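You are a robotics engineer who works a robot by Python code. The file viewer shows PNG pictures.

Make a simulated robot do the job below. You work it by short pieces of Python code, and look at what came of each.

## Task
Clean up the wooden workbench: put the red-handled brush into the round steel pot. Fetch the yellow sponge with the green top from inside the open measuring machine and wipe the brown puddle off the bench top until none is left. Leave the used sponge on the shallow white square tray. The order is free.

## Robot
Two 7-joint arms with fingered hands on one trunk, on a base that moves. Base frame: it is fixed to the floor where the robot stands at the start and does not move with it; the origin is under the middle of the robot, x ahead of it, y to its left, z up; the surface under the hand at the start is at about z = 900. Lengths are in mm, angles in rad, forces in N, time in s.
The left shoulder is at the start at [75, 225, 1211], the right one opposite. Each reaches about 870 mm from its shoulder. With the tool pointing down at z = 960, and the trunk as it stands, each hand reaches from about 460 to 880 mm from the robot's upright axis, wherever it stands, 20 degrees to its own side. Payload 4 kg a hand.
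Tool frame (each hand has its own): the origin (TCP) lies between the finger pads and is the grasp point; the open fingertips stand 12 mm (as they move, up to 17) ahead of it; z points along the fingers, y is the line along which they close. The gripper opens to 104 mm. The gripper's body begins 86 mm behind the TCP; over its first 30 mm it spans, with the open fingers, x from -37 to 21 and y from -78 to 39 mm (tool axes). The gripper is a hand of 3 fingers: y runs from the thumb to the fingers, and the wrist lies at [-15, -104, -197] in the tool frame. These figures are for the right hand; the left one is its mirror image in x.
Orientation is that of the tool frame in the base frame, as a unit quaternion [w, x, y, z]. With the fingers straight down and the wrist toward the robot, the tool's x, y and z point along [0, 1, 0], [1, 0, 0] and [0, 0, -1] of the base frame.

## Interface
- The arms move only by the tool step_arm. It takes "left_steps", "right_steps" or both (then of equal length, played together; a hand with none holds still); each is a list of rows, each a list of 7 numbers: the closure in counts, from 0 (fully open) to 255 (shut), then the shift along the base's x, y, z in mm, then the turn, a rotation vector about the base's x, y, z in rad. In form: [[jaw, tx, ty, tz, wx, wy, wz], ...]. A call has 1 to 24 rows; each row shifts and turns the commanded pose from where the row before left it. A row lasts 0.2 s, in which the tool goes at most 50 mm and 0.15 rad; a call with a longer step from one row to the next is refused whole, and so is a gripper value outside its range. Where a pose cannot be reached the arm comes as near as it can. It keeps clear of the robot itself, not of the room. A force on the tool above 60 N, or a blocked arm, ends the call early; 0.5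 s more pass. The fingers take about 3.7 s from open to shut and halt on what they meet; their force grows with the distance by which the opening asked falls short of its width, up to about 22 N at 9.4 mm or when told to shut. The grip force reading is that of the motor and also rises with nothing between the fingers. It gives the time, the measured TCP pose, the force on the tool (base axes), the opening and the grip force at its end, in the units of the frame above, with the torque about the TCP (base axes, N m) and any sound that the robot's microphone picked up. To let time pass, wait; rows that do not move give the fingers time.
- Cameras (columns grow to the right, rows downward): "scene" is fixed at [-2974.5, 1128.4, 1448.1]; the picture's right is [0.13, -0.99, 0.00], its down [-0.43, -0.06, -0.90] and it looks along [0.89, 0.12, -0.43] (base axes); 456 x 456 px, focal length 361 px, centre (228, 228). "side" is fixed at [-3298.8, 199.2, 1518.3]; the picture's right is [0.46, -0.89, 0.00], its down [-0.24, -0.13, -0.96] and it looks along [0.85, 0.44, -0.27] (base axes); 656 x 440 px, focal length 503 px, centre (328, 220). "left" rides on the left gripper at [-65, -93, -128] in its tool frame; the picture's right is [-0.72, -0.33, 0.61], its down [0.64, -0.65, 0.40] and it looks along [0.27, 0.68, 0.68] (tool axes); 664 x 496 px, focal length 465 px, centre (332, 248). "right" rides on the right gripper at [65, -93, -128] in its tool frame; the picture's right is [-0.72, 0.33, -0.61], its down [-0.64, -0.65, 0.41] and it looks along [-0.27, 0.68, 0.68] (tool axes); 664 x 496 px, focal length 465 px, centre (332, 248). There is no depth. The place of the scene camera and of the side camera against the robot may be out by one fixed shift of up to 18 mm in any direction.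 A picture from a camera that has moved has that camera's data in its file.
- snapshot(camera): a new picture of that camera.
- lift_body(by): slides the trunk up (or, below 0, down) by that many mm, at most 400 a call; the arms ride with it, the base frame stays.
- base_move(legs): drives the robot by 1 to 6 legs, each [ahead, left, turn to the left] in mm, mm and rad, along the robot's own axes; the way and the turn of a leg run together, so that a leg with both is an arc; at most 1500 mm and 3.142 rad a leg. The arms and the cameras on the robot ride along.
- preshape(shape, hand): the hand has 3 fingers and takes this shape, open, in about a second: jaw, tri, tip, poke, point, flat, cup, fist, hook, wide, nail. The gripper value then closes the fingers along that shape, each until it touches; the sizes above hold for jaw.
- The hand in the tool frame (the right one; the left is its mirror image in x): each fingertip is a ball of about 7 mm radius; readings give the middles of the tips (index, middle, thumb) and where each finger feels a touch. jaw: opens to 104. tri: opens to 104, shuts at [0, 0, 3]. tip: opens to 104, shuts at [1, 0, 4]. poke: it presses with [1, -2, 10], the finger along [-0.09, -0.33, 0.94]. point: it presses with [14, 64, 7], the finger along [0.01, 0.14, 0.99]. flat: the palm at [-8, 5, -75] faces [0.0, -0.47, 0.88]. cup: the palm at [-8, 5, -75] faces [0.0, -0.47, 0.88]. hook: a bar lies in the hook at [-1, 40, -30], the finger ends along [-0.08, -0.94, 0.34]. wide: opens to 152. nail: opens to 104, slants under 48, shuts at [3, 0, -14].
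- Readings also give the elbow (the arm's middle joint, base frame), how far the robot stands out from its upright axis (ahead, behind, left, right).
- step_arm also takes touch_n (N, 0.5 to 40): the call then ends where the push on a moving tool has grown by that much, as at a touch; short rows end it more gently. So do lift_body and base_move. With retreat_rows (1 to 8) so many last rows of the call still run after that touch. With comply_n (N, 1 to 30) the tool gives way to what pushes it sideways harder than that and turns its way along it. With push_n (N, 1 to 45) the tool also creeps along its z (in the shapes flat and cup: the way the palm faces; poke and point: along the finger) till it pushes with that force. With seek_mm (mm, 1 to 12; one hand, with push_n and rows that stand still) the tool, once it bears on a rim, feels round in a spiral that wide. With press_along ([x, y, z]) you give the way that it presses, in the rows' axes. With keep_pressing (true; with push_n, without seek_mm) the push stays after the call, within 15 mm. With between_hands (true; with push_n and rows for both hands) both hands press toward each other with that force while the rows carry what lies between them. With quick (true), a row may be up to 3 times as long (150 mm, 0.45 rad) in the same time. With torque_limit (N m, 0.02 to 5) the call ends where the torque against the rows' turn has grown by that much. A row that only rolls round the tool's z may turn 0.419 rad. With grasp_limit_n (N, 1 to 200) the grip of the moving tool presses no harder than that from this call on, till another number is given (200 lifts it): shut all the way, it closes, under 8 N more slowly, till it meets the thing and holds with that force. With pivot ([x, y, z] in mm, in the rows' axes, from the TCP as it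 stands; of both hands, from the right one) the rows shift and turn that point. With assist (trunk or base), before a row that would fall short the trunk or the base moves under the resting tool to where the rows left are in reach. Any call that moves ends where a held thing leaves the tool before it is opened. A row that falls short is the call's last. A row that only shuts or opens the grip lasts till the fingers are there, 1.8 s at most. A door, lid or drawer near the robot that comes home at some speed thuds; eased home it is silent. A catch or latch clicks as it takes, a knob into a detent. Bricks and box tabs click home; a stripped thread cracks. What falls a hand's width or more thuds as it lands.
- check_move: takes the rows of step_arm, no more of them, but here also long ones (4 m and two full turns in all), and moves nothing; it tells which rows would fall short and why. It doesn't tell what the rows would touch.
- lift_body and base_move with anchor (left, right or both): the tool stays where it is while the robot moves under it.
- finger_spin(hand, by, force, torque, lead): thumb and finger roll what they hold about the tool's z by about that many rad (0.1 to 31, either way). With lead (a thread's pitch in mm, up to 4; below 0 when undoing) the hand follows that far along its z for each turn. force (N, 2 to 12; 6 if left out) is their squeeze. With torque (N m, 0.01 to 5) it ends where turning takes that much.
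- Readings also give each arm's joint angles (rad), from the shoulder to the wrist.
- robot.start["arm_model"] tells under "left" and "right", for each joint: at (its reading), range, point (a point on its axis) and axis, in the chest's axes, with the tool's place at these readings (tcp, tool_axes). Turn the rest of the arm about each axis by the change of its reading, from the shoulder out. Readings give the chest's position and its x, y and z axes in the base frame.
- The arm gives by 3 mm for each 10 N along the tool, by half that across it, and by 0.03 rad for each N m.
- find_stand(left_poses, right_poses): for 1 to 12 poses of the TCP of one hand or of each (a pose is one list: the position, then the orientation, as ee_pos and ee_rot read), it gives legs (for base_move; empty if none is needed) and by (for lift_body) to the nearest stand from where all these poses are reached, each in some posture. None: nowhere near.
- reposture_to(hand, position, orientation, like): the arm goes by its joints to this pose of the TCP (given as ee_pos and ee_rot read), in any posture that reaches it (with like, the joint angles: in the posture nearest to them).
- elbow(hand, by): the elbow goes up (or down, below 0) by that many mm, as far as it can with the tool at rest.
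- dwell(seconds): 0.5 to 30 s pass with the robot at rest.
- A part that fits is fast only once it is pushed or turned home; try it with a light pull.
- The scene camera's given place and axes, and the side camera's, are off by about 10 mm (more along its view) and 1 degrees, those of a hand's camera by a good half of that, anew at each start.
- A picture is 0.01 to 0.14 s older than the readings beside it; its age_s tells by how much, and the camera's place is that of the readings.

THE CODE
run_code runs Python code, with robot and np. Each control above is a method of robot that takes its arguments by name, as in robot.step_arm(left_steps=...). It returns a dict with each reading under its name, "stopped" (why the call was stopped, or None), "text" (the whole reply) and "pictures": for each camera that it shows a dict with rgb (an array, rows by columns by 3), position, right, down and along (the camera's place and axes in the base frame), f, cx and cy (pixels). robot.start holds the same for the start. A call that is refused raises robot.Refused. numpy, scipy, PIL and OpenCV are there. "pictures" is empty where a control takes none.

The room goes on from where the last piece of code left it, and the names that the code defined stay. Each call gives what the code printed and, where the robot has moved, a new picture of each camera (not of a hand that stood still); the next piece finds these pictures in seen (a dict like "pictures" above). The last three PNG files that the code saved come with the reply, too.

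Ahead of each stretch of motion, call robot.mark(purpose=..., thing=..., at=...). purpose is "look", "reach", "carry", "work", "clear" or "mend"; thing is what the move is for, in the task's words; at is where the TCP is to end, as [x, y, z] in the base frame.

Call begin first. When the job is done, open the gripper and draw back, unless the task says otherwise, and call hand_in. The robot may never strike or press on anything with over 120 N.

Request:
begin()

```text
The code runs in /workdir/runs/start0.
time_s: 0.0
left_ee_pos: [426.2, 448.4, 1273.6]
left_ee_rot: [0.0, 0.708, 0.707, -0.001]
left_wrist_force: [-0.1, 0.2, -0.5]
left_wrist_torque: [0.02, -0.01, 0.0]
left_gripper_width: 103.6
left_finger_force: 0.0
left_shape: jaw
left_fingertips: [[-5.9, 58.7, 2.9], [11.1, 58.6, 5.0], [-0.4, -58.9, 1.8]]
left_joint angles: [0.222, 1.576, 0.639, 1.868, 1.602, -1.775, 0.356]
left_elbow: [116.3, 540.9, 1237.3]
right_ee_pos: [603.2, 18.8, 1261.6]
right_ee_rot: [0.0, 0.707, 0.707, -0.001]
right_wrist_force: [-0.2, 0.1, 0.4]
right_wrist_torque: [-0.03, 0.03, 0.01]
right_gripper_width: 103.8
right_finger_force: 0.2
right_shape: jaw
right_fingertips: [[5.9, 57.8, 3.1], [-11.2, 59.4, 4.7], [0.0, -59.1, 2.0]]
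right_joint angles: [1.822, 0.674, -1.052, 1.48, -1.868, 1.669, -1.991]
right_elbow: [384.3, -276.3, 1348.0]
trunk travel left (down, up): [-625.0, 315.0]
robot x, y, heading: [1.7, 1.5, 0.002]
stands out: [679.0, 307.0, 608.0, 347.0]
chest position: [2.5, 2.9, 1209.0]
chest axes: [[1.0, 0.0, -0.0023], [0.0, 1.0, -0.0019], [0.0023, 0.0019, 1.0]]
at 0 s; pictures: scene, right, left, side
```

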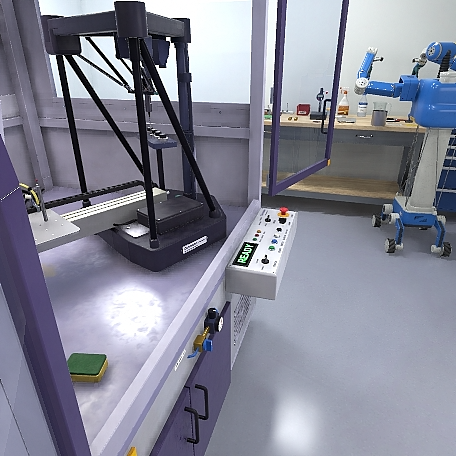

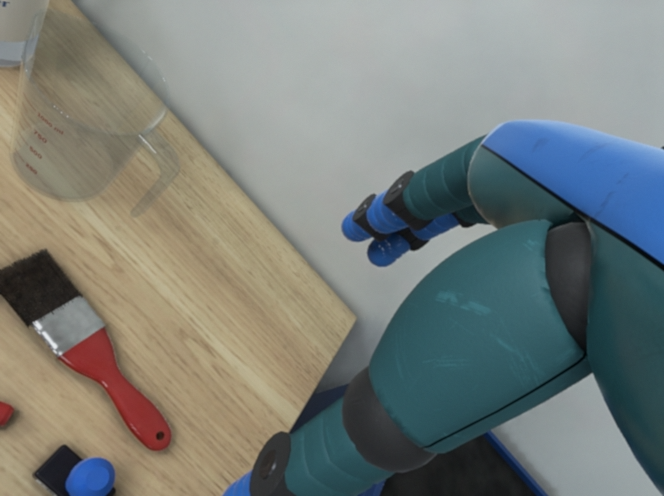

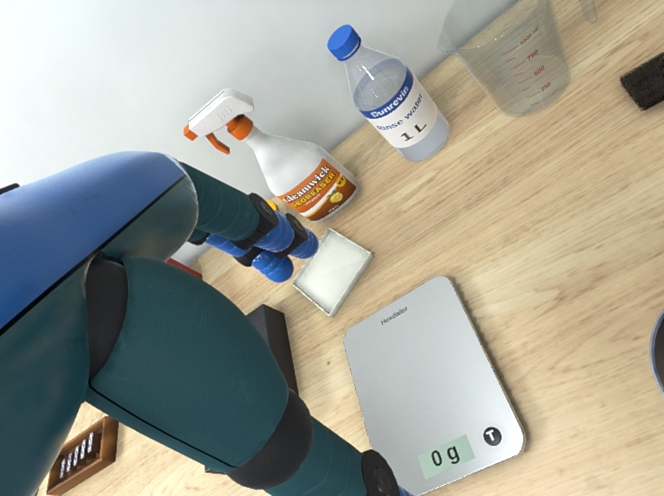

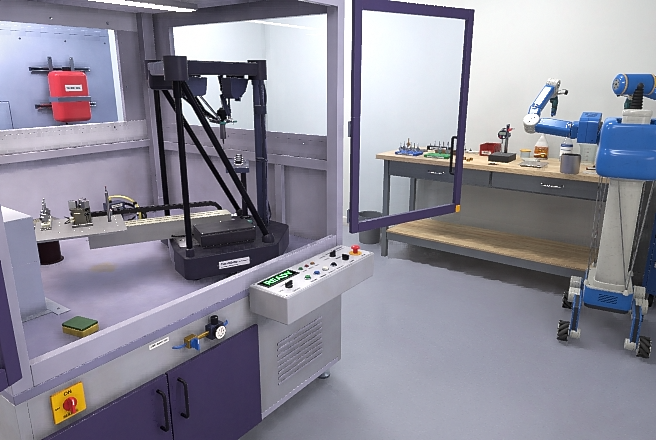

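```python
import os, json
from PIL import Image
print(robot.start.keys())
P=robot.start['pictures']
for k,p in P.items():
    print(k, {a:(np.round(b,3).tolist() if a!='rgb' else b.shape) for a,b in p.items()})
print(json.dumps(robot.start['arm_model'],default=str))
def crop(p,box,scale,name):
    im=Image.fromarray(p['rgb'] if isinstance(p,dict) else p).crop(box)
    im=im.resize((int(im.width*scale),int(im.height*scale)),Image.BICUBIC)
    im.save(name)
crop(P['scene'],(256,40,456,260),5,'a.png')
crop(P['side'],(360,60,656,260),4,'b.png')
crop(P['side'],(0,0,656,440),2,'c.png')
```

```text
dict_keys(['stopped', 'text', 'time_s', 'left_ee_pos', 'left_ee_rot', 'left_wrist_force', 'left_wrist_torque', 'left_gripper_width', 'left_finger_force', 'left_shape', 'left_fingertips', 'left_joint angles', 'left_elbow', 'right_ee_pos', 'right_ee_rot', 'right_wrist_force', 'right_wrist_torque', 'right_gripper_width', 'right_finger_force', 'right_shape', 'right_fingertips', 'right_joint angles', 'right_elbow', 'trunk travel left (down, up)', 'robot x, y, heading', 'stands out', 'chest position', 'chest axes', 'pictures', 'arm_model'])
scene {'position': [-2974.5, 1128.4, 1448.1], 'right': [0.134, -0.991, 0.0], 'down': [-0.43, -0.058, -0.901], 'along': [0.893, 0.12, -0.434], 'f': 360.7, 'cx': 228.0, 'cy': 228.0, 'age_s': 0.089, 'rgb': (456, 456, 3)}
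right {'position': [509.5, 83.2, 1391.0], 'right': [0.327, -0.719, 0.613], 'down': [-0.652, -0.641, -0.404], 'along': [0.684, -0.268, -0.678], 'f': 465.0, 'cx': 332.0, 'cy': 248.0, 'age_s': 0.047, 'rgb': (496, 664, 3)}
left {'position': [332.6, 384.3, 1402.0], 'right': [-0.326, -0.72, -0.612], 'down': [-0.654, 0.64, -0.404], 'along': [0.682, 0.269, -0.68], 'f': 465.0, 'cx': 332.0, 'cy': 248.0, 'age_s': 0.026, 'rgb': (496, 664, 3)}
side {'position': [-3298.8, 199.2, 1518.3], 'right': [0.461, -0.887, 0.0], 'down': [-0.242, -0.126, -0.962], 'along': [0.854, 0.444, -0.273], 'f': 502.7, 'cx': 328.0, 'cy': 220.0, 'age_s': 0.084, 'rgb': (440, 656, 3)}
{"left": {"at": [0.22235, 1.57673, 0.63809, 1.8682, 1.60274, -1.77535, 0.3564], "range": [[-1.15192, 2.96706], [-0.40143, 2.56563], [-2.56563, 2.56563], [0.03491, 2.51327], [-2.86234, 2.86234], [-2.00713, 2.00713], [-3.00197, 3.00197]], "point": [[67.2, 152.7, 1.3], [71.8, 222.6, 1.9], [77.9, 318.4, 3.3], [111.9, 540.3, 29.2], [181.8, 533.3, 109.5], [314.2, 458.6, 265.3], [347.4, 458.8, 221.5]], "axis": [[0.0007, -0.9548, -0.2973], [0.9749, -0.0656, 0.2129], [-0.0639, -0.9978, -0.0147], [0.7521, -0.0385, -0.6579], [-0.6084, 0.3432, -0.7156], [-0.2772, -0.9368, -0.2136], [-0.6046, -0.0027, 0.7965]], "slides": [false, false, false, false, false, false, false], "tcp": [419.3, 444.2, 68.3], "tool_axes": [[-0.0008, 1.0, 0.0028], [1.0, 0.0008, 0.0035], [0.0035, 0.0028, -1.0]]}, "right": {"at": [1.82195, 0.67352, -1.05261, 1.47986, -1.8675, 1.66836, -1.9909], "range": [[-1.15192, 2.96706], [-0.40143, 2.56563], [-2.56563, 2.56563], [0.03491, 2.51327], [-2.86234, 2.86234], [-2.00713, 2.00713], [-3.00197, 3.00197]], "point": [[67.2, -157.3, 0.7], [87.2, -219.7, 25.3], [173.7, -246.6, 57.1], [381.0, -281.4, 140.0], [434.5, -199.4, 182.4], [492.0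, -1.8, 253.2], [525.3, -1.7, 209.4]], "axis": [[-0.0007, -0.9559, 0.2937], [0.2507, -0.2845, -0.9253], [0.9011, -0.2808, 0.3304], [-0.393, -0.2068, 0.896], [0.2643, 0.9079, 0.3255], [-0.7273, 0.4092, -0.5509], [0.6046, 0.0022, -0.7965]], "slides": [false, false, false, false, false, false, false], "tcp": [597.2, 13.8, 56.3], "tool_axes": [[-0.0002, 1.0, 0.0027], [1.0, 0.0001, 0.0035], [0.0035, 0.0027, -1.0]]}}
at 0 s; pictures: a.png, b.png, c.png
```

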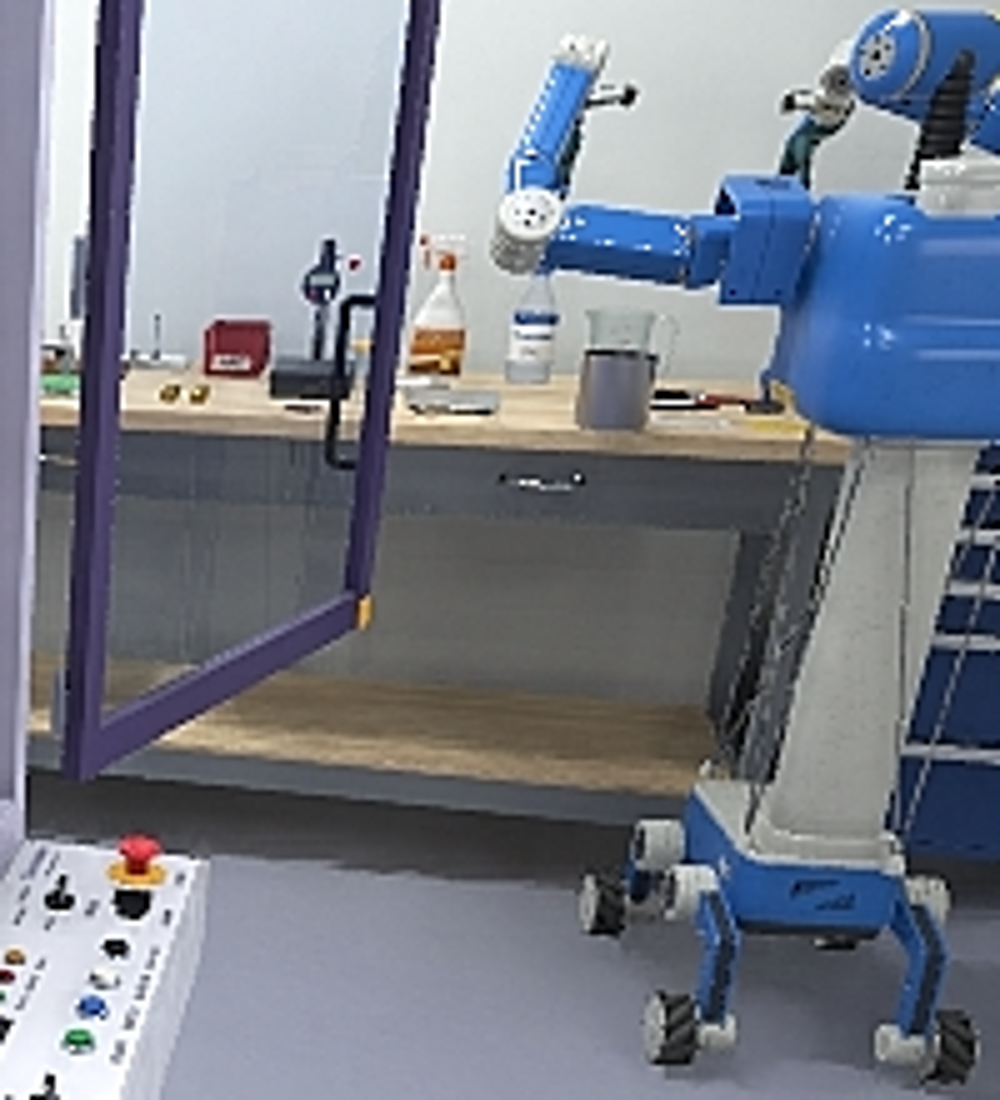

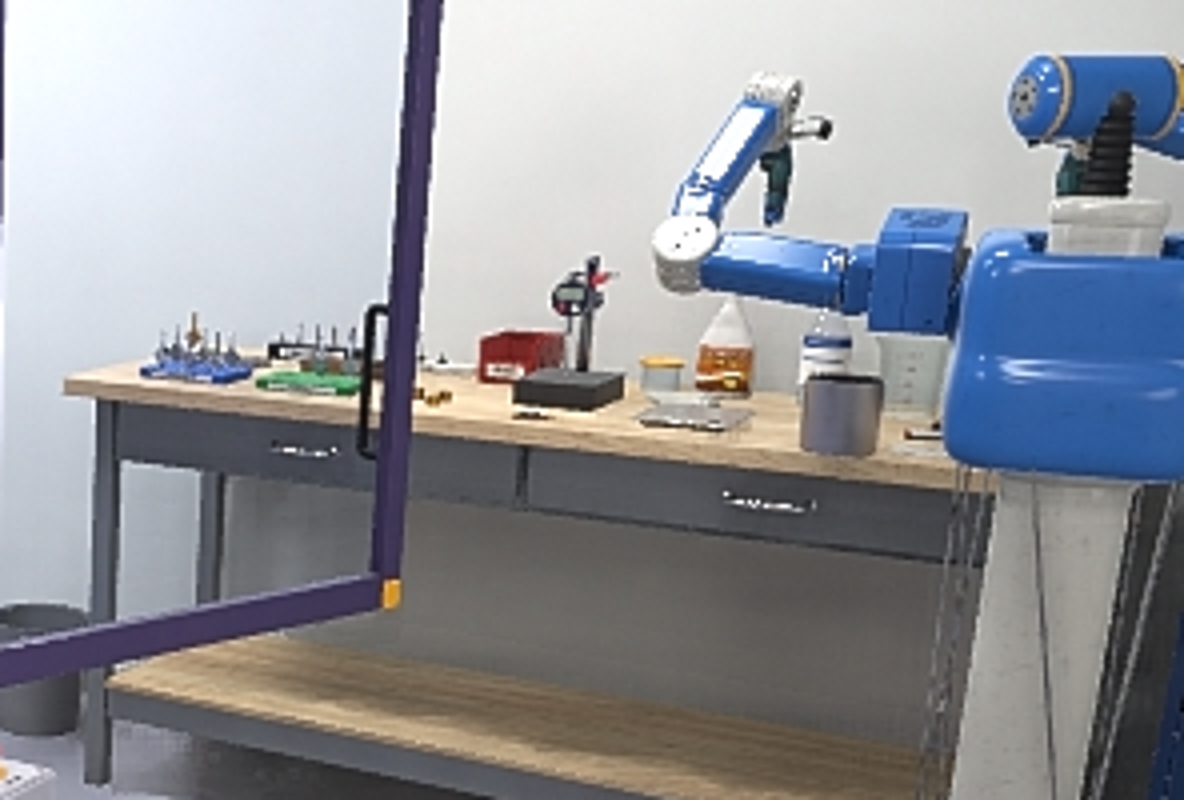

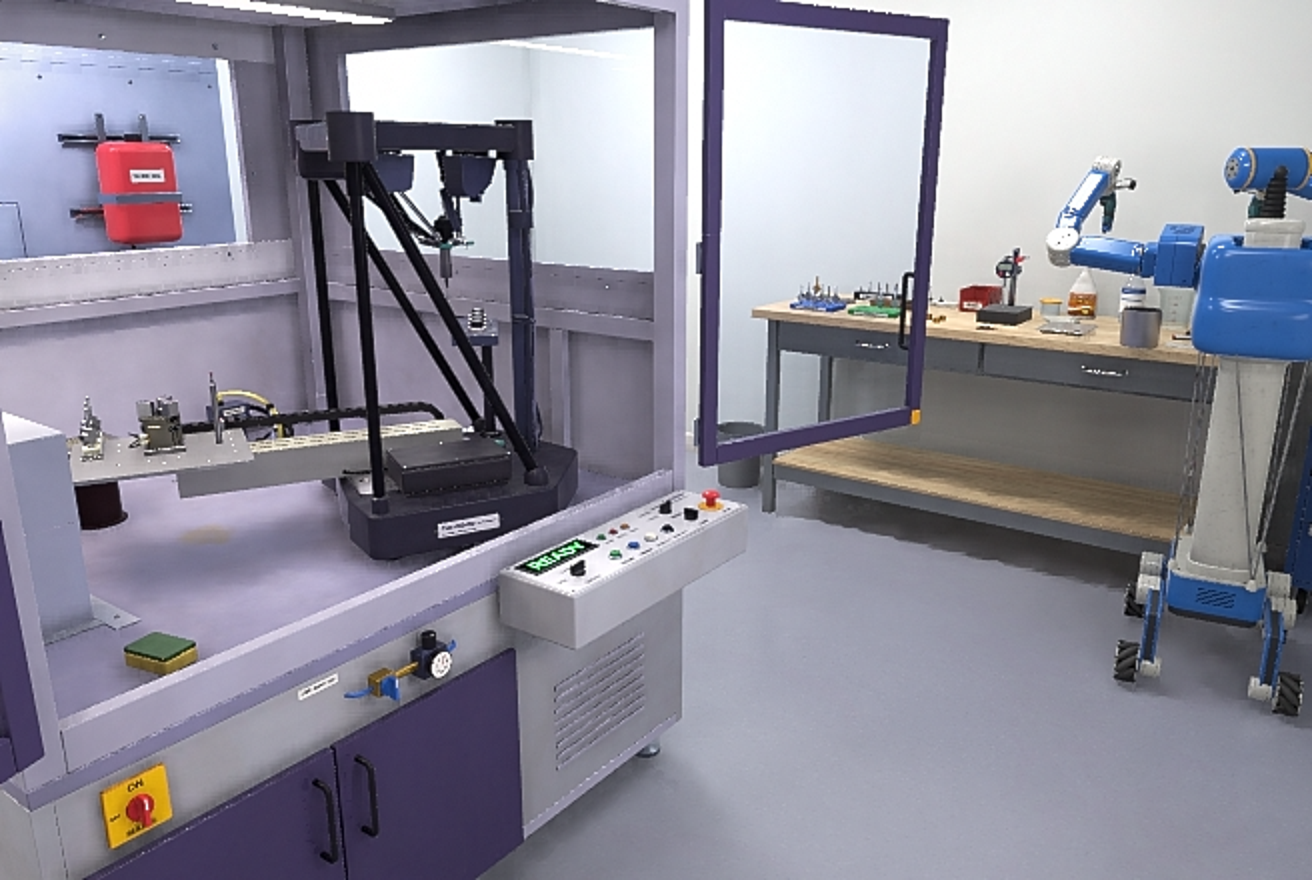

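```python
from scipy.spatial.transform import Rotation as Rot
from PIL import ImageDraw
np.set_printoptions(precision=1,suppress=True)
def ray(p,u,v):
    d=np.array(p['along'])+np.array(p['right'])*(u-p['cx'])/p['f']+np.array(p['down'])*(v-p['cy'])/p['f']
    return np.array(p['position'],float),d/np.linalg.norm(d)
def onz(p,u,v,z):
    o,d=ray(p,u,v); return o+d*(z-o[2])/d[2]
def onax(p,u,v,ax,val):
    o,d=ray(p,u,v); return o+d*(val-o[ax])/d[ax]
def proj(p,X):
    r=np.array(X,float)-np.array(p['position'])
    z=r@np.array(p['along'])
    return np.array([p['cx']+p['f']*(r@np.array(p['right']))/z,p['cy']+p['f']*(r@np.array(p['down']))/z])
def tri(*obs):
    A=np.zeros((3,3));b=np.zeros(3);rs=[]
    for p,u,v in obs:
        o,d=ray(p,u,v);M=np.eye(3)-np.outer(d,d);A+=M;b+=M@o;rs.append((o,M))
    X=np.linalg.solve(A,b)
    return X,[round(float(np.linalg.norm(M@(X-o))),1) for o,M in rs]
def gridcrop(p,box,scale,name,step=20,pts=None):
    im=Image.fromarray(p['rgb']).crop(box)
    im=im.resize((int(im.width*scale),int(im.height*scale)),Image.BICUBIC)
    d=ImageDraw.Draw(im)
    for u in range((box[0]//step+1)*step,box[2],step):
        x=(u-box[0])*scale; d.line([(x,0),(x,8)],fill=(255,0,0)); d.text((x+2,8),str(u),fill=(255,0,0))
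    for v in range((box[1]//step+1)*step,box[3],step):
        y=(v-box[1])*scale; d.line([(0,y),(8,y)],fill=(255,0,0)); d.text((10,y-5),str(v),fill=(255,0,0))
    if pts is not None:
        for X in pts:
            u,v=proj(p,X);x=(u-box[0])*scale;y=(v-box[1])*scale
            d.ellipse([x-3,y-3,x+3,y+3],outline=(255,0,255))
    im.save(name)
R0,L0,SC,SD=P['right'],P['left'],P['scene'],P['side']
print('bench corner',onz(R0,356,319,900),'edge',onz(R0,290,432,900),onz(R0,75,0,900))
print('brush end',onz(R0,164,447,908),'hole',onz(R0,160,436,912),'neck',onz(R0,112,380,910),'ferrule',onz(R0,70,326,912),'bristle end',onz(R0,20,262,908))
print('brush bristle corner L',onz(L0,622,80,910),onz(L0,640,108,900),' R',onz(R0,46,250,910))
print('jug bottom',onz(L0,533,85,900),onz(R0,65,165,900))
print('jug handle tip',tri((L0,592,20),(R0,134,214)))
print('tray',[onz(L0,u,v,915) for u,v in [(329,229),(373,255),(331,316),(293,284)]])
print('scale',[onz(L0,u,v,920) for u,v in [(345,335),(447,275),(527,450)]])
print('pot',tri((SC,256+615/5,40+425/5),(SD,360+840/4,60+452/4)),tri((SC,256+619/5,40+353/5),(SD,360+843/4,60+377/4)))
print('sponge',tri((SC,88,364),(SD,80,323)))
gridcrop(SC,(40,320,140,400),10,'a.png',10)
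gridcrop(SD,(40,290,140,370),10,'b.png',10)
gridcrop(SC,(350,85,430,145),14,'c.png',10)
```

```text
bench corner [ 926.2 -195.9  900. ] edge [ 727.3 -167.6  900. ] [1030.7  372.   900. ]
brush end [638.6 -44.  908. ] hole [643.7 -33.8 912. ] neck [662.4  34.5 910. ] ferrule [680.8  96.2 912. ] bristle end [704.6 168.8 908. ]
brush bristle corner L [716.6 163.3 910. ] [677.8 175.6 900. ]  R [727.9 161.3 910. ]
jug bottom [814.1 217.6 900. ] [823.4 216.1 900. ]
jug handle tip (array([810.2, 125.7, 925.2]), [2.4, 2.4])
tray [array([857.4, 566.9, 915. ]), array([755.9, 525.7, 915. ]), array([720.1, 624.5, 915. ]), array([818.6, 663.7, 915. ])]
scale [array([675.9, 614. , 920. ]), array([650.2, 456.4, 920. ]), array([445.7, 490.3, 920. ])]
pot (array([254.5, 290.9, 919.7]), [5.5, 5.5]) (array([ 268.4,  301.2, 1035.6]), [8.1, 8.1])
sponge (array([-2390.1,  1545.9,   778.8]), [1.7, 1.7])
at 0 s; pictures: a.png, b.png, c.png
```

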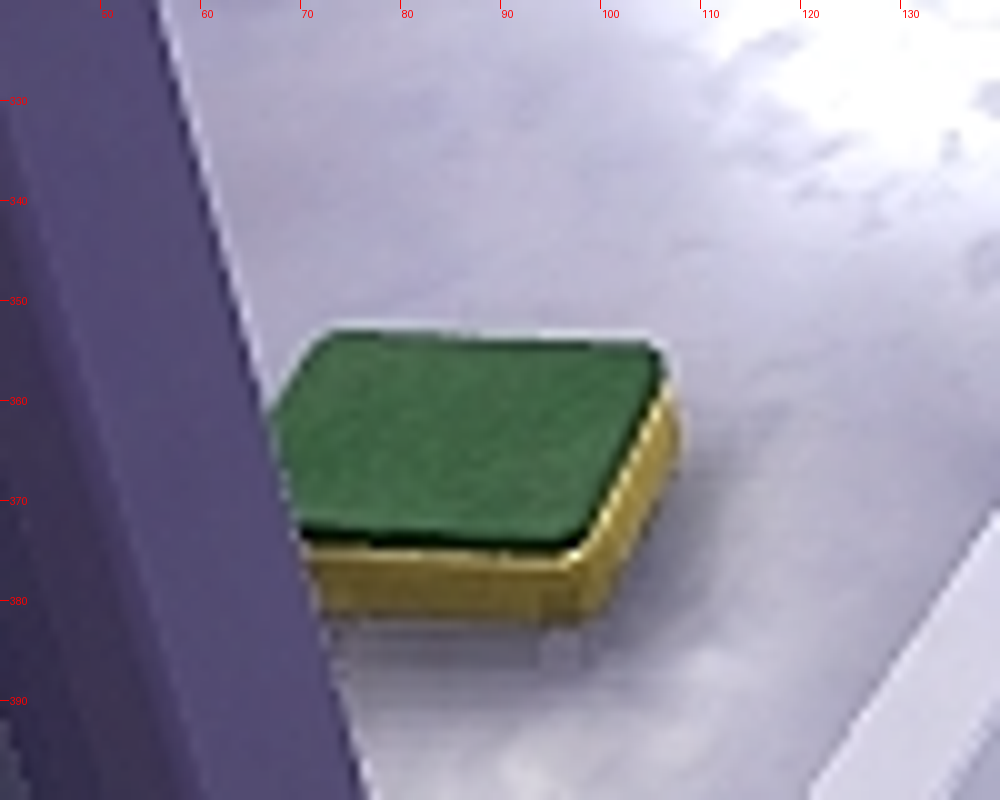

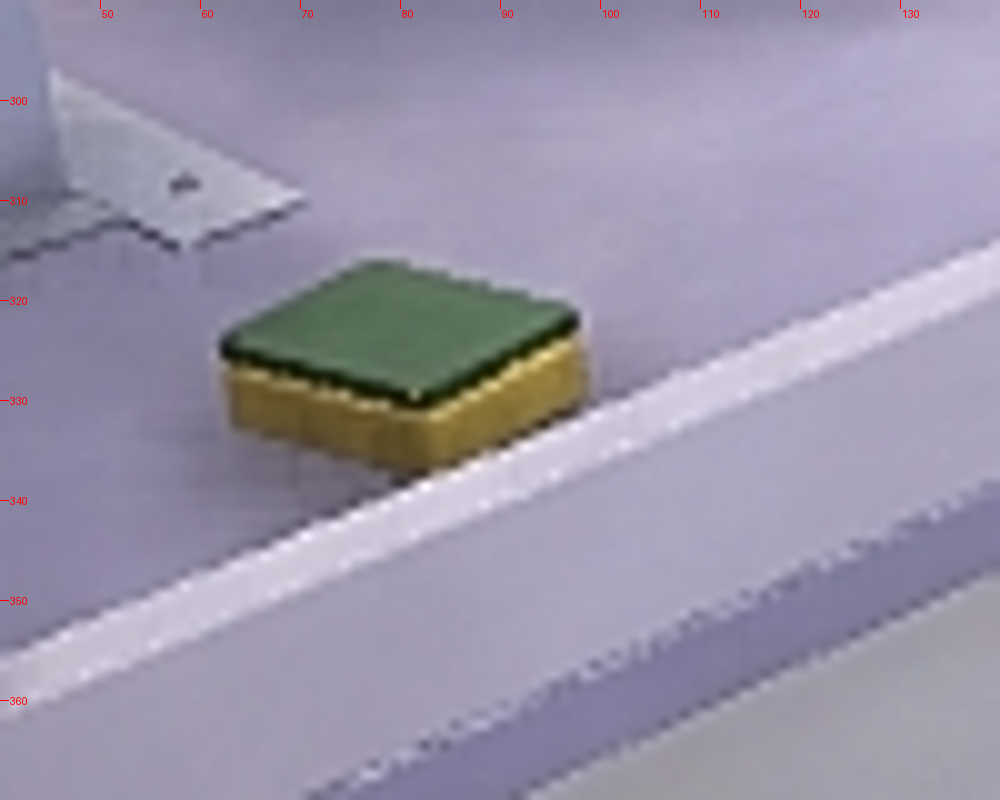

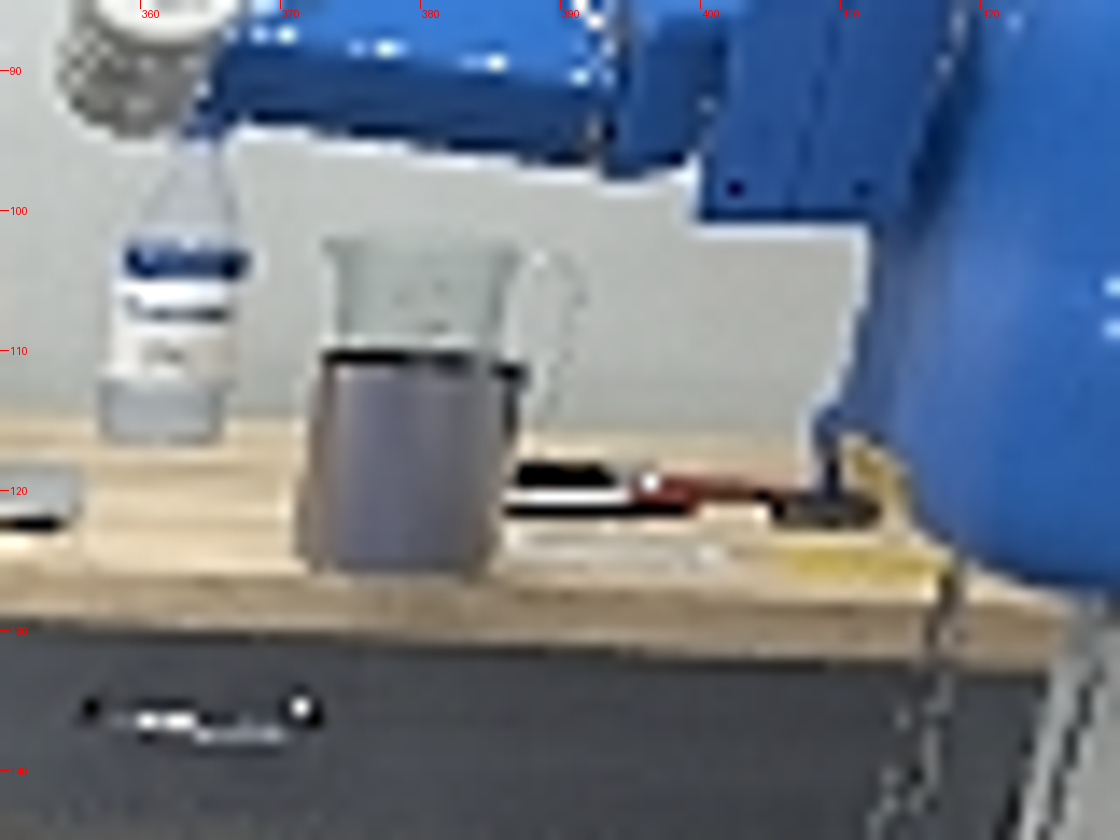

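```python
for nm,X,a,b in [('lcam',[332.6,384.3,1402],(381.6,59),(566,91.75)),('rcam',[509.5,83.2,1391],(414,60.4),None),('lelb',[116.3,540.9,1237.3],(361.4,85.6),(530.75,123)),('ltcp',[426,448,1265],None,(360+773/4,60+225/4)),('jug',[818,217,900],None,(360+912/4,60+411/4)),('ferr',[681,96,912],(395.5,119),None)]:
    print(nm,proj(SC,X),a,proj(SD,X),b)
gridcrop(R0,(0,220,260,496),4,'a.png',20)
gridcrop(L0,(400,0,664,496),2.5,'b.png',20)
gridcrop(SD,(500,60,656,200),7,'c.png',10)
```

```text
lcam [375.6  60.4] (381.6, 59) [564.3  96.1] (566, 91.75)
rcam [408.   61.6] (414, 60.4) [617.   97.8] None
lelb [357.1  84.4] (361.4, 85.6) [531.4 123.9] (530.75, 123)
ltcp [362.2  78.2] None [552.1 116.6] (553.25, 116.25)
jug [372.7 116.5] None [584.5 164.8] (588.0, 162.75)
ferr [389.7 117.7] (395.5, 119) [603.5 167.3] None
at 0 s; pictures: a.png, b.png, c.png
```

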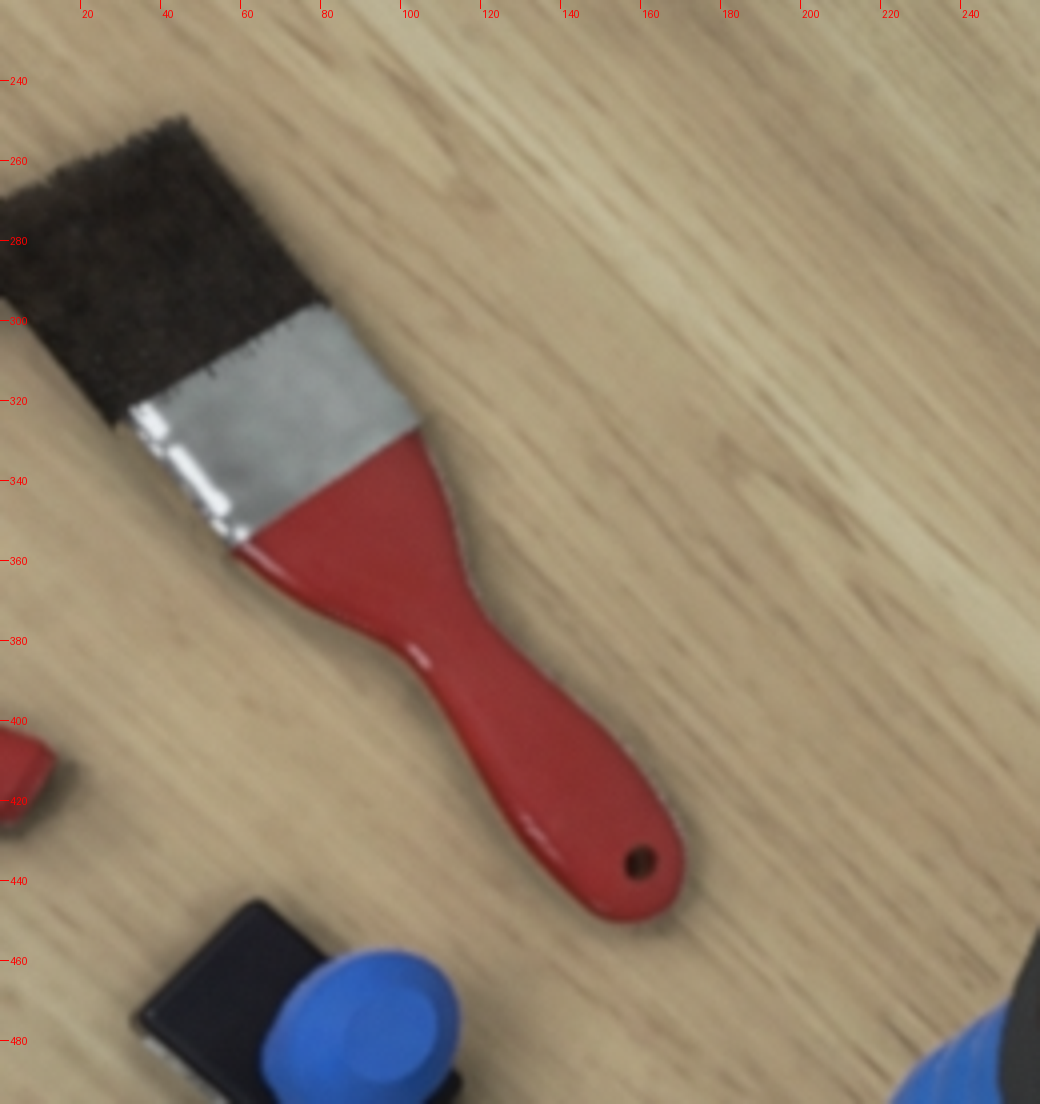

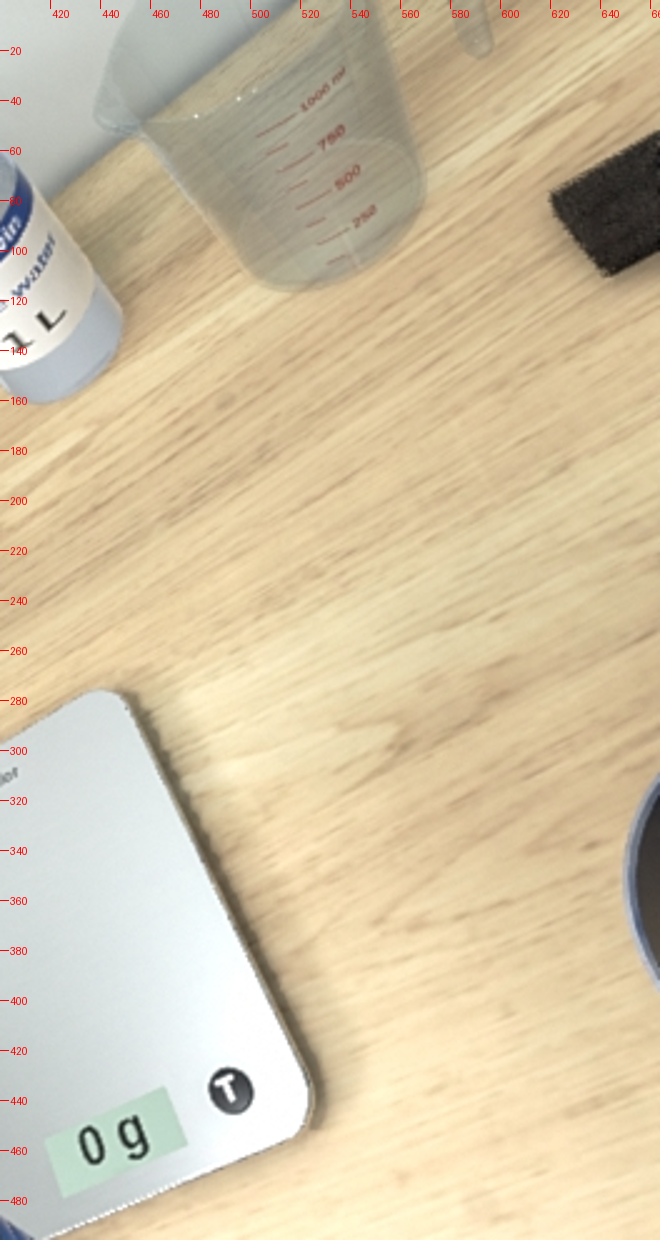

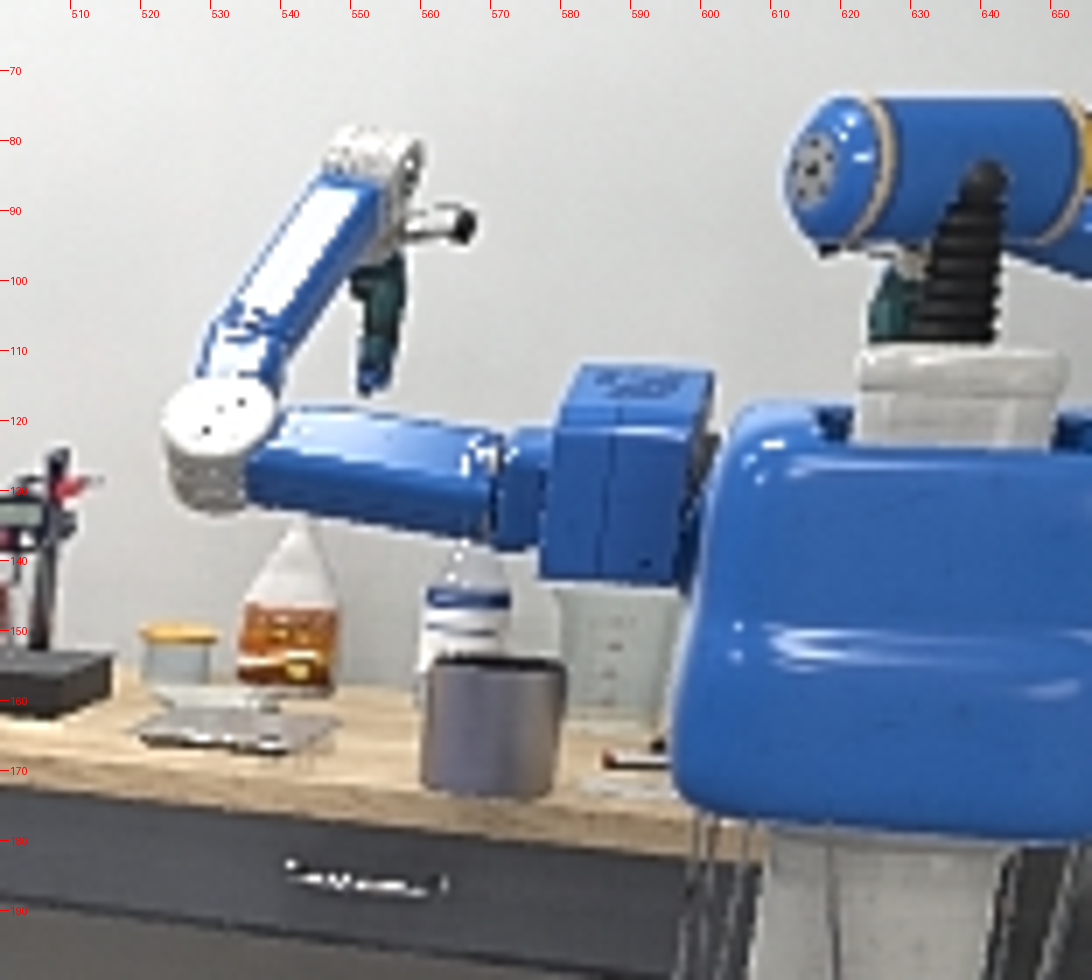

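```python
from scipy.optimize import least_squares
def rotcam(p,rv,dt=(0,0,0)):
    q=dict(p);Rm=Rot.from_rotvec(rv)
    for k in('right','down','along'): q[k]=Rm.apply(np.array(p[k],float))
    q['position']=np.array(p['position'],float)+np.array(dt)
    return q
gridcrop(SC,(0,0,456,456),3,'a.png',20)
gridcrop(SD,(0,180,400,440),3.5,'b.png',20)
gridcrop(SC,(120,140,350,456),4.5,'c.png',20)
for z in (1015,1025,1035):
    print([onz(L0,u,v,z) for u,v in [(664,307),(652,330),(649,352),(652,377),(664,399)]])
```

```text
[array([ 453.8,  329.9, 1015. ]), array([ 445.5,  346.6, 1015. ]), array([ 434.6,  358.5, 1015. ]), array([ 420.6,  368.5, 1015. ]), array([ 405.9,  372.6, 1015. ])]
[array([ 450.7,  331.3, 1025. ]), array([ 442.6,  347.6, 1025. ]), array([ 432. ,  359.2, 1025. ]), array([ 418.3,  368.9, 1025. ]), array([ 404. ,  372.9, 1025. ])]
[array([ 447.6,  332.7, 1035. ]), array([ 439.6,  348.6, 1035. ]), array([ 429.4,  359.8, 1035. ]), array([ 416. ,  369.3, 1035. ]), array([ 402.1,  373.2, 1035. ])]
at 0 s; pictures: a.png, b.png, c.png
```

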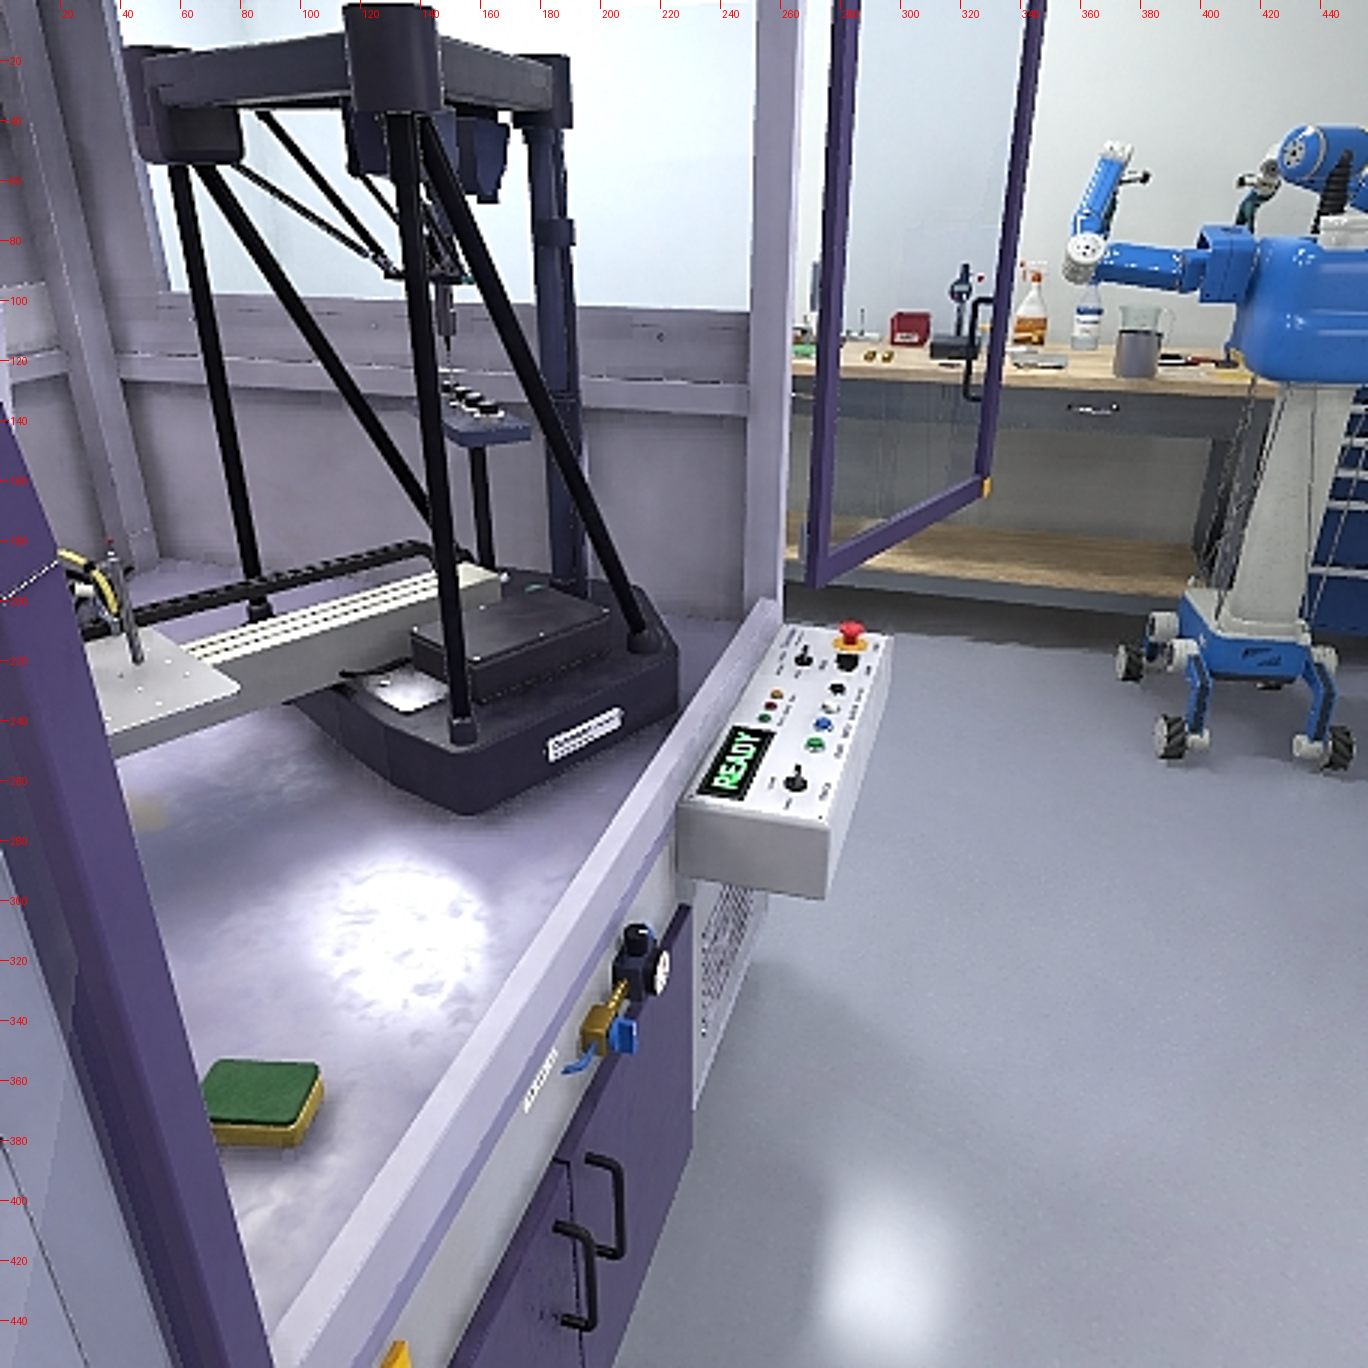

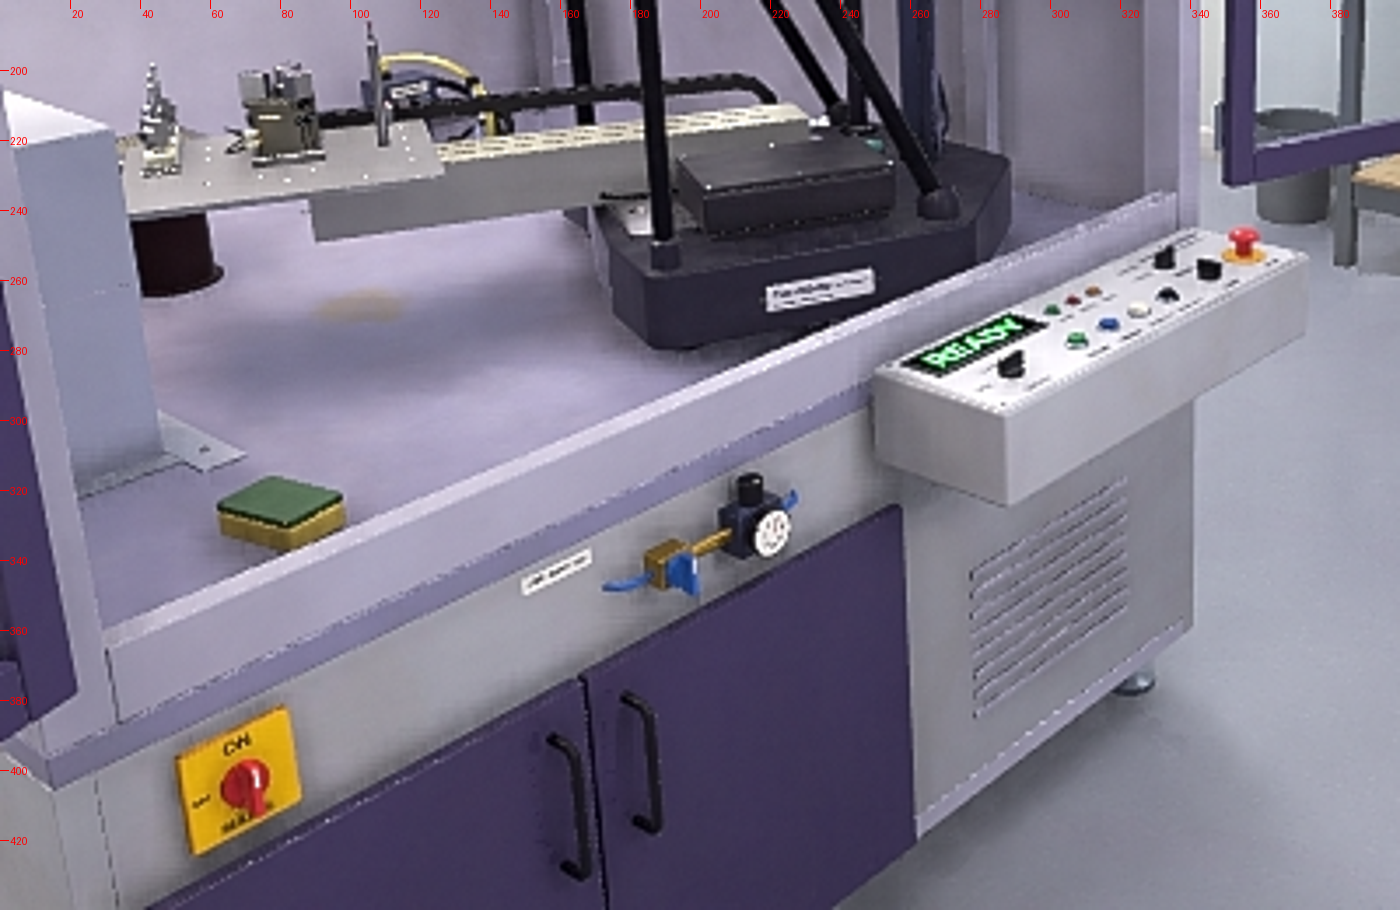

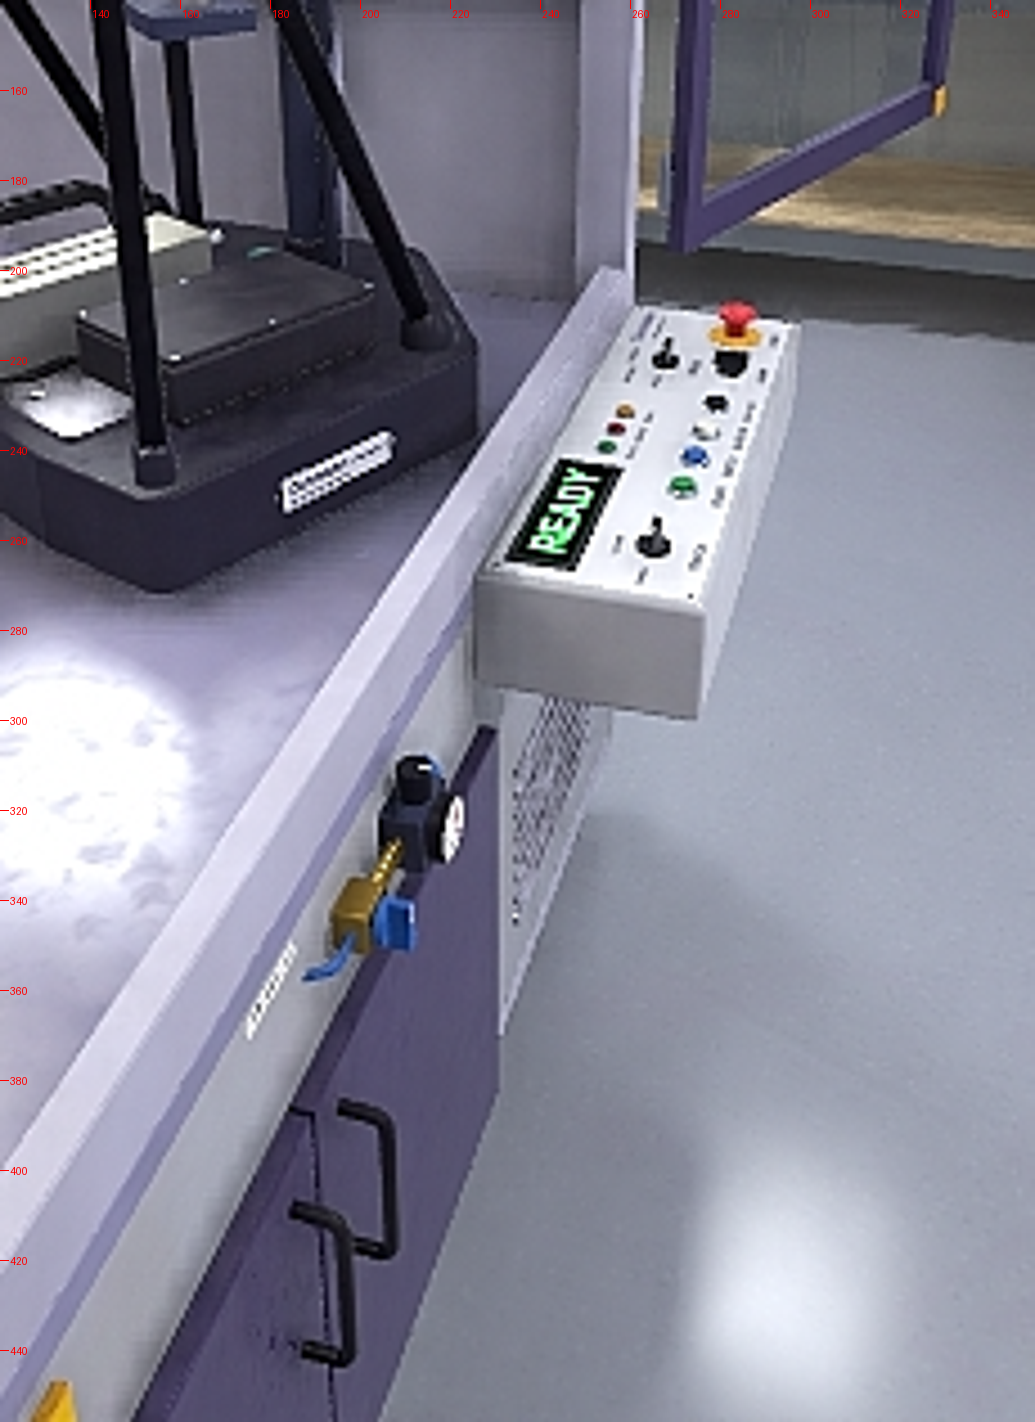

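```python
c=lambda x,y:(120+x/4.5,140+y/4.5)
b=lambda x,y:(x/3.5,180+y/3.5)
a=lambda x,y:(x/3,y/3)
s2=lambda x,y:(x/2,y/2)
pairs={
'panel_fl_bot':(c(697,717),b(1007,505)),
'panel_fl_top':(c(704,608),b(1005,414)),
'panel_bl_top':(c(477,574),b(877,370)),
'panel_fr_top':(c(799,326),b(1308,254)),
'estop':(c(737,311),b(1244,235)),
'green':(c(682,484),b(1077,339)),
'gauge':(c(453,830),b(772,532)),
'regtop':(c(414,764),b(750,479)),
'cabdoor_tr':(c(496,732),b(901,507)),
'door_bl':(c(682,251),s2(706,466)),
'door_yellow':(c(939,100),s2(916,416)),
'pin_top':(a(110,541),b(370,22)),
'pin_bot':(a(139,662),b(384,145)),
'plate_corner':(a(240,688),b(443,174)),
'sp_near':((98.6,373.6),(82,329.5)),
'sp_right':((106.3,354.3),(98.2,321)),
'sp_far':((72.6,353),(77.5,315.8)),
'strut':(c(155,483),b(665,267)),
'drawerh':((256+541/5,40+481/5),(360+769/4,60+502/4)),
'pot_top':((380.3,111.2),(571,155)),
}
known=[([332.6,384.3,1402],(381.6,59),(566,91.75),0.3),([509.5,83.2,1391],(414,60.4),None,.3),([116.3,540.9,1237.3],(361.4,85.6),(530.75,123),1),([426,448,1265],None,(553.25,116.25),1),([681,96,912],(395.5,119),None,1),([818,217,900],None,(588,163.5),.7)]
def cams(x): return rotcam(SC,x[:3],x[3:6]),rotcam(SD,x[6:9],x[9:12])
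def res(x):
    A,B=cams(x);r=[]
    for k,(pa,pb) in pairs.items():
        X,_=tri((A,*pa),(B,*pb)); r+=list(proj(A,X)-pa)+list(proj(B,X)-pb)
    for X,pa,pb,w in known:
        if pa: r+=list(w*(proj(A,X)-pa))
        if pb: r+=list(w*(proj(B,X)-pb))
    r+=list(x[:3]/0.012)+list(x[6:9]/0.012)+list(x[3:6]/12)+list(x[9:12]/12)
    return np.array(r)
sol=least_squares(res,np.zeros(12),x_scale=[.01]*3+[10]*3+[.01]*3+[10]*3)
print(np.round(sol.x,4).tolist(),sol.cost)
SCc,SDc=cams(sol.x); camfix=sol.x.copy()
for k,(pa,pb) in pairs.items(): print(k,*tri((SCc,*pa),(SDc,*pb)))
print('bench front edge',[onz(SDc,u,v,900) for u,v in [(500,171.5),(596,178),(376,154.5)]],[onz(SCc,u,v,900) for u,v in [(350,125),(418,128.3)]])
print('white',onz(SCc,386,124,900),onz(SCc,402,124.5,900),onz(SDc,583,172.3,900),'yellow',onz(SCc,411,125.3,900))
```

```text
[0.0075, -0.0026, 0.011, -2.3938, 1.3809, 5.6306, 0.0007, 0.001, 0.0025, 6.7656, -4.1626, -4.3607] 6.070227297832627
panel_fl_bot [-1849.7  1121.1   621.3] [0.1, 0.1]
panel_fl_top [-1848.9  1120.9   728. ] [0.8, 0.8]
panel_bl_top [-1814.4  1312.2   725.2] [0.9, 0.9]
panel_fr_top [-1244.3  1028.1   728.8] [1.6, 1.6]
estop [-1291.2  1099.7   760.5] [0.5, 0.5]
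green [-1653.   1145.9   735.9] [0.3, 0.3]
gauge [-2020.8  1300.4   625.7] [1.0, 1.0]
regtop [-2012.7  1331.    676.6] [0.5, 0.5]
cabdoor_tr [-1799.7  1298.7   551.4] [1.4, 1.4]
door_bl [-1176.9  1165.6   786.7] [0.3, 0.3]
door_yellow [-550.6  811.5  809.5] [0.6, 0.6]
pin_top [-1938.   1922.4  1087.3] [0.7, 0.7]
pin_bot [-1938.3  1923.6   939.9] [0.5, 0.5]
plate_corner [-1983.   1774.5   937.2] [0.5, 0.5]
sp_near [-2386.2  1542.4   751.2] [0.9, 0.9]
sp_right [-2317.5  1555.3   745.7] [0.2, 0.2]
sp_far [-2327.   1644.7   747.8] [0.0, 0.0]
strut [-1862.4  1570.2   820.2] [0.8, 0.8]
drawerh [429.9 400.4 794.1] [0.6, 0.6]
pot_top [ 392.5  307.9 1015.4] [0.1, 0.1]
bench front edge [array([210. , 719.8, 900. ]), array([251.9, 144.7, 900. ]), array([ 544.8, 1757. ,  900. ])] [array([369.8, 546.5, 900. ]), array([266.5,  18.3, 900. ])]
white [454.  226.9 900. ] [441.8  96.4 900. ] [432.6 223.4 900. ] yellow [408.2  31.8 900. ]
at 0 s; pictures: none, as the robot has not moved
```

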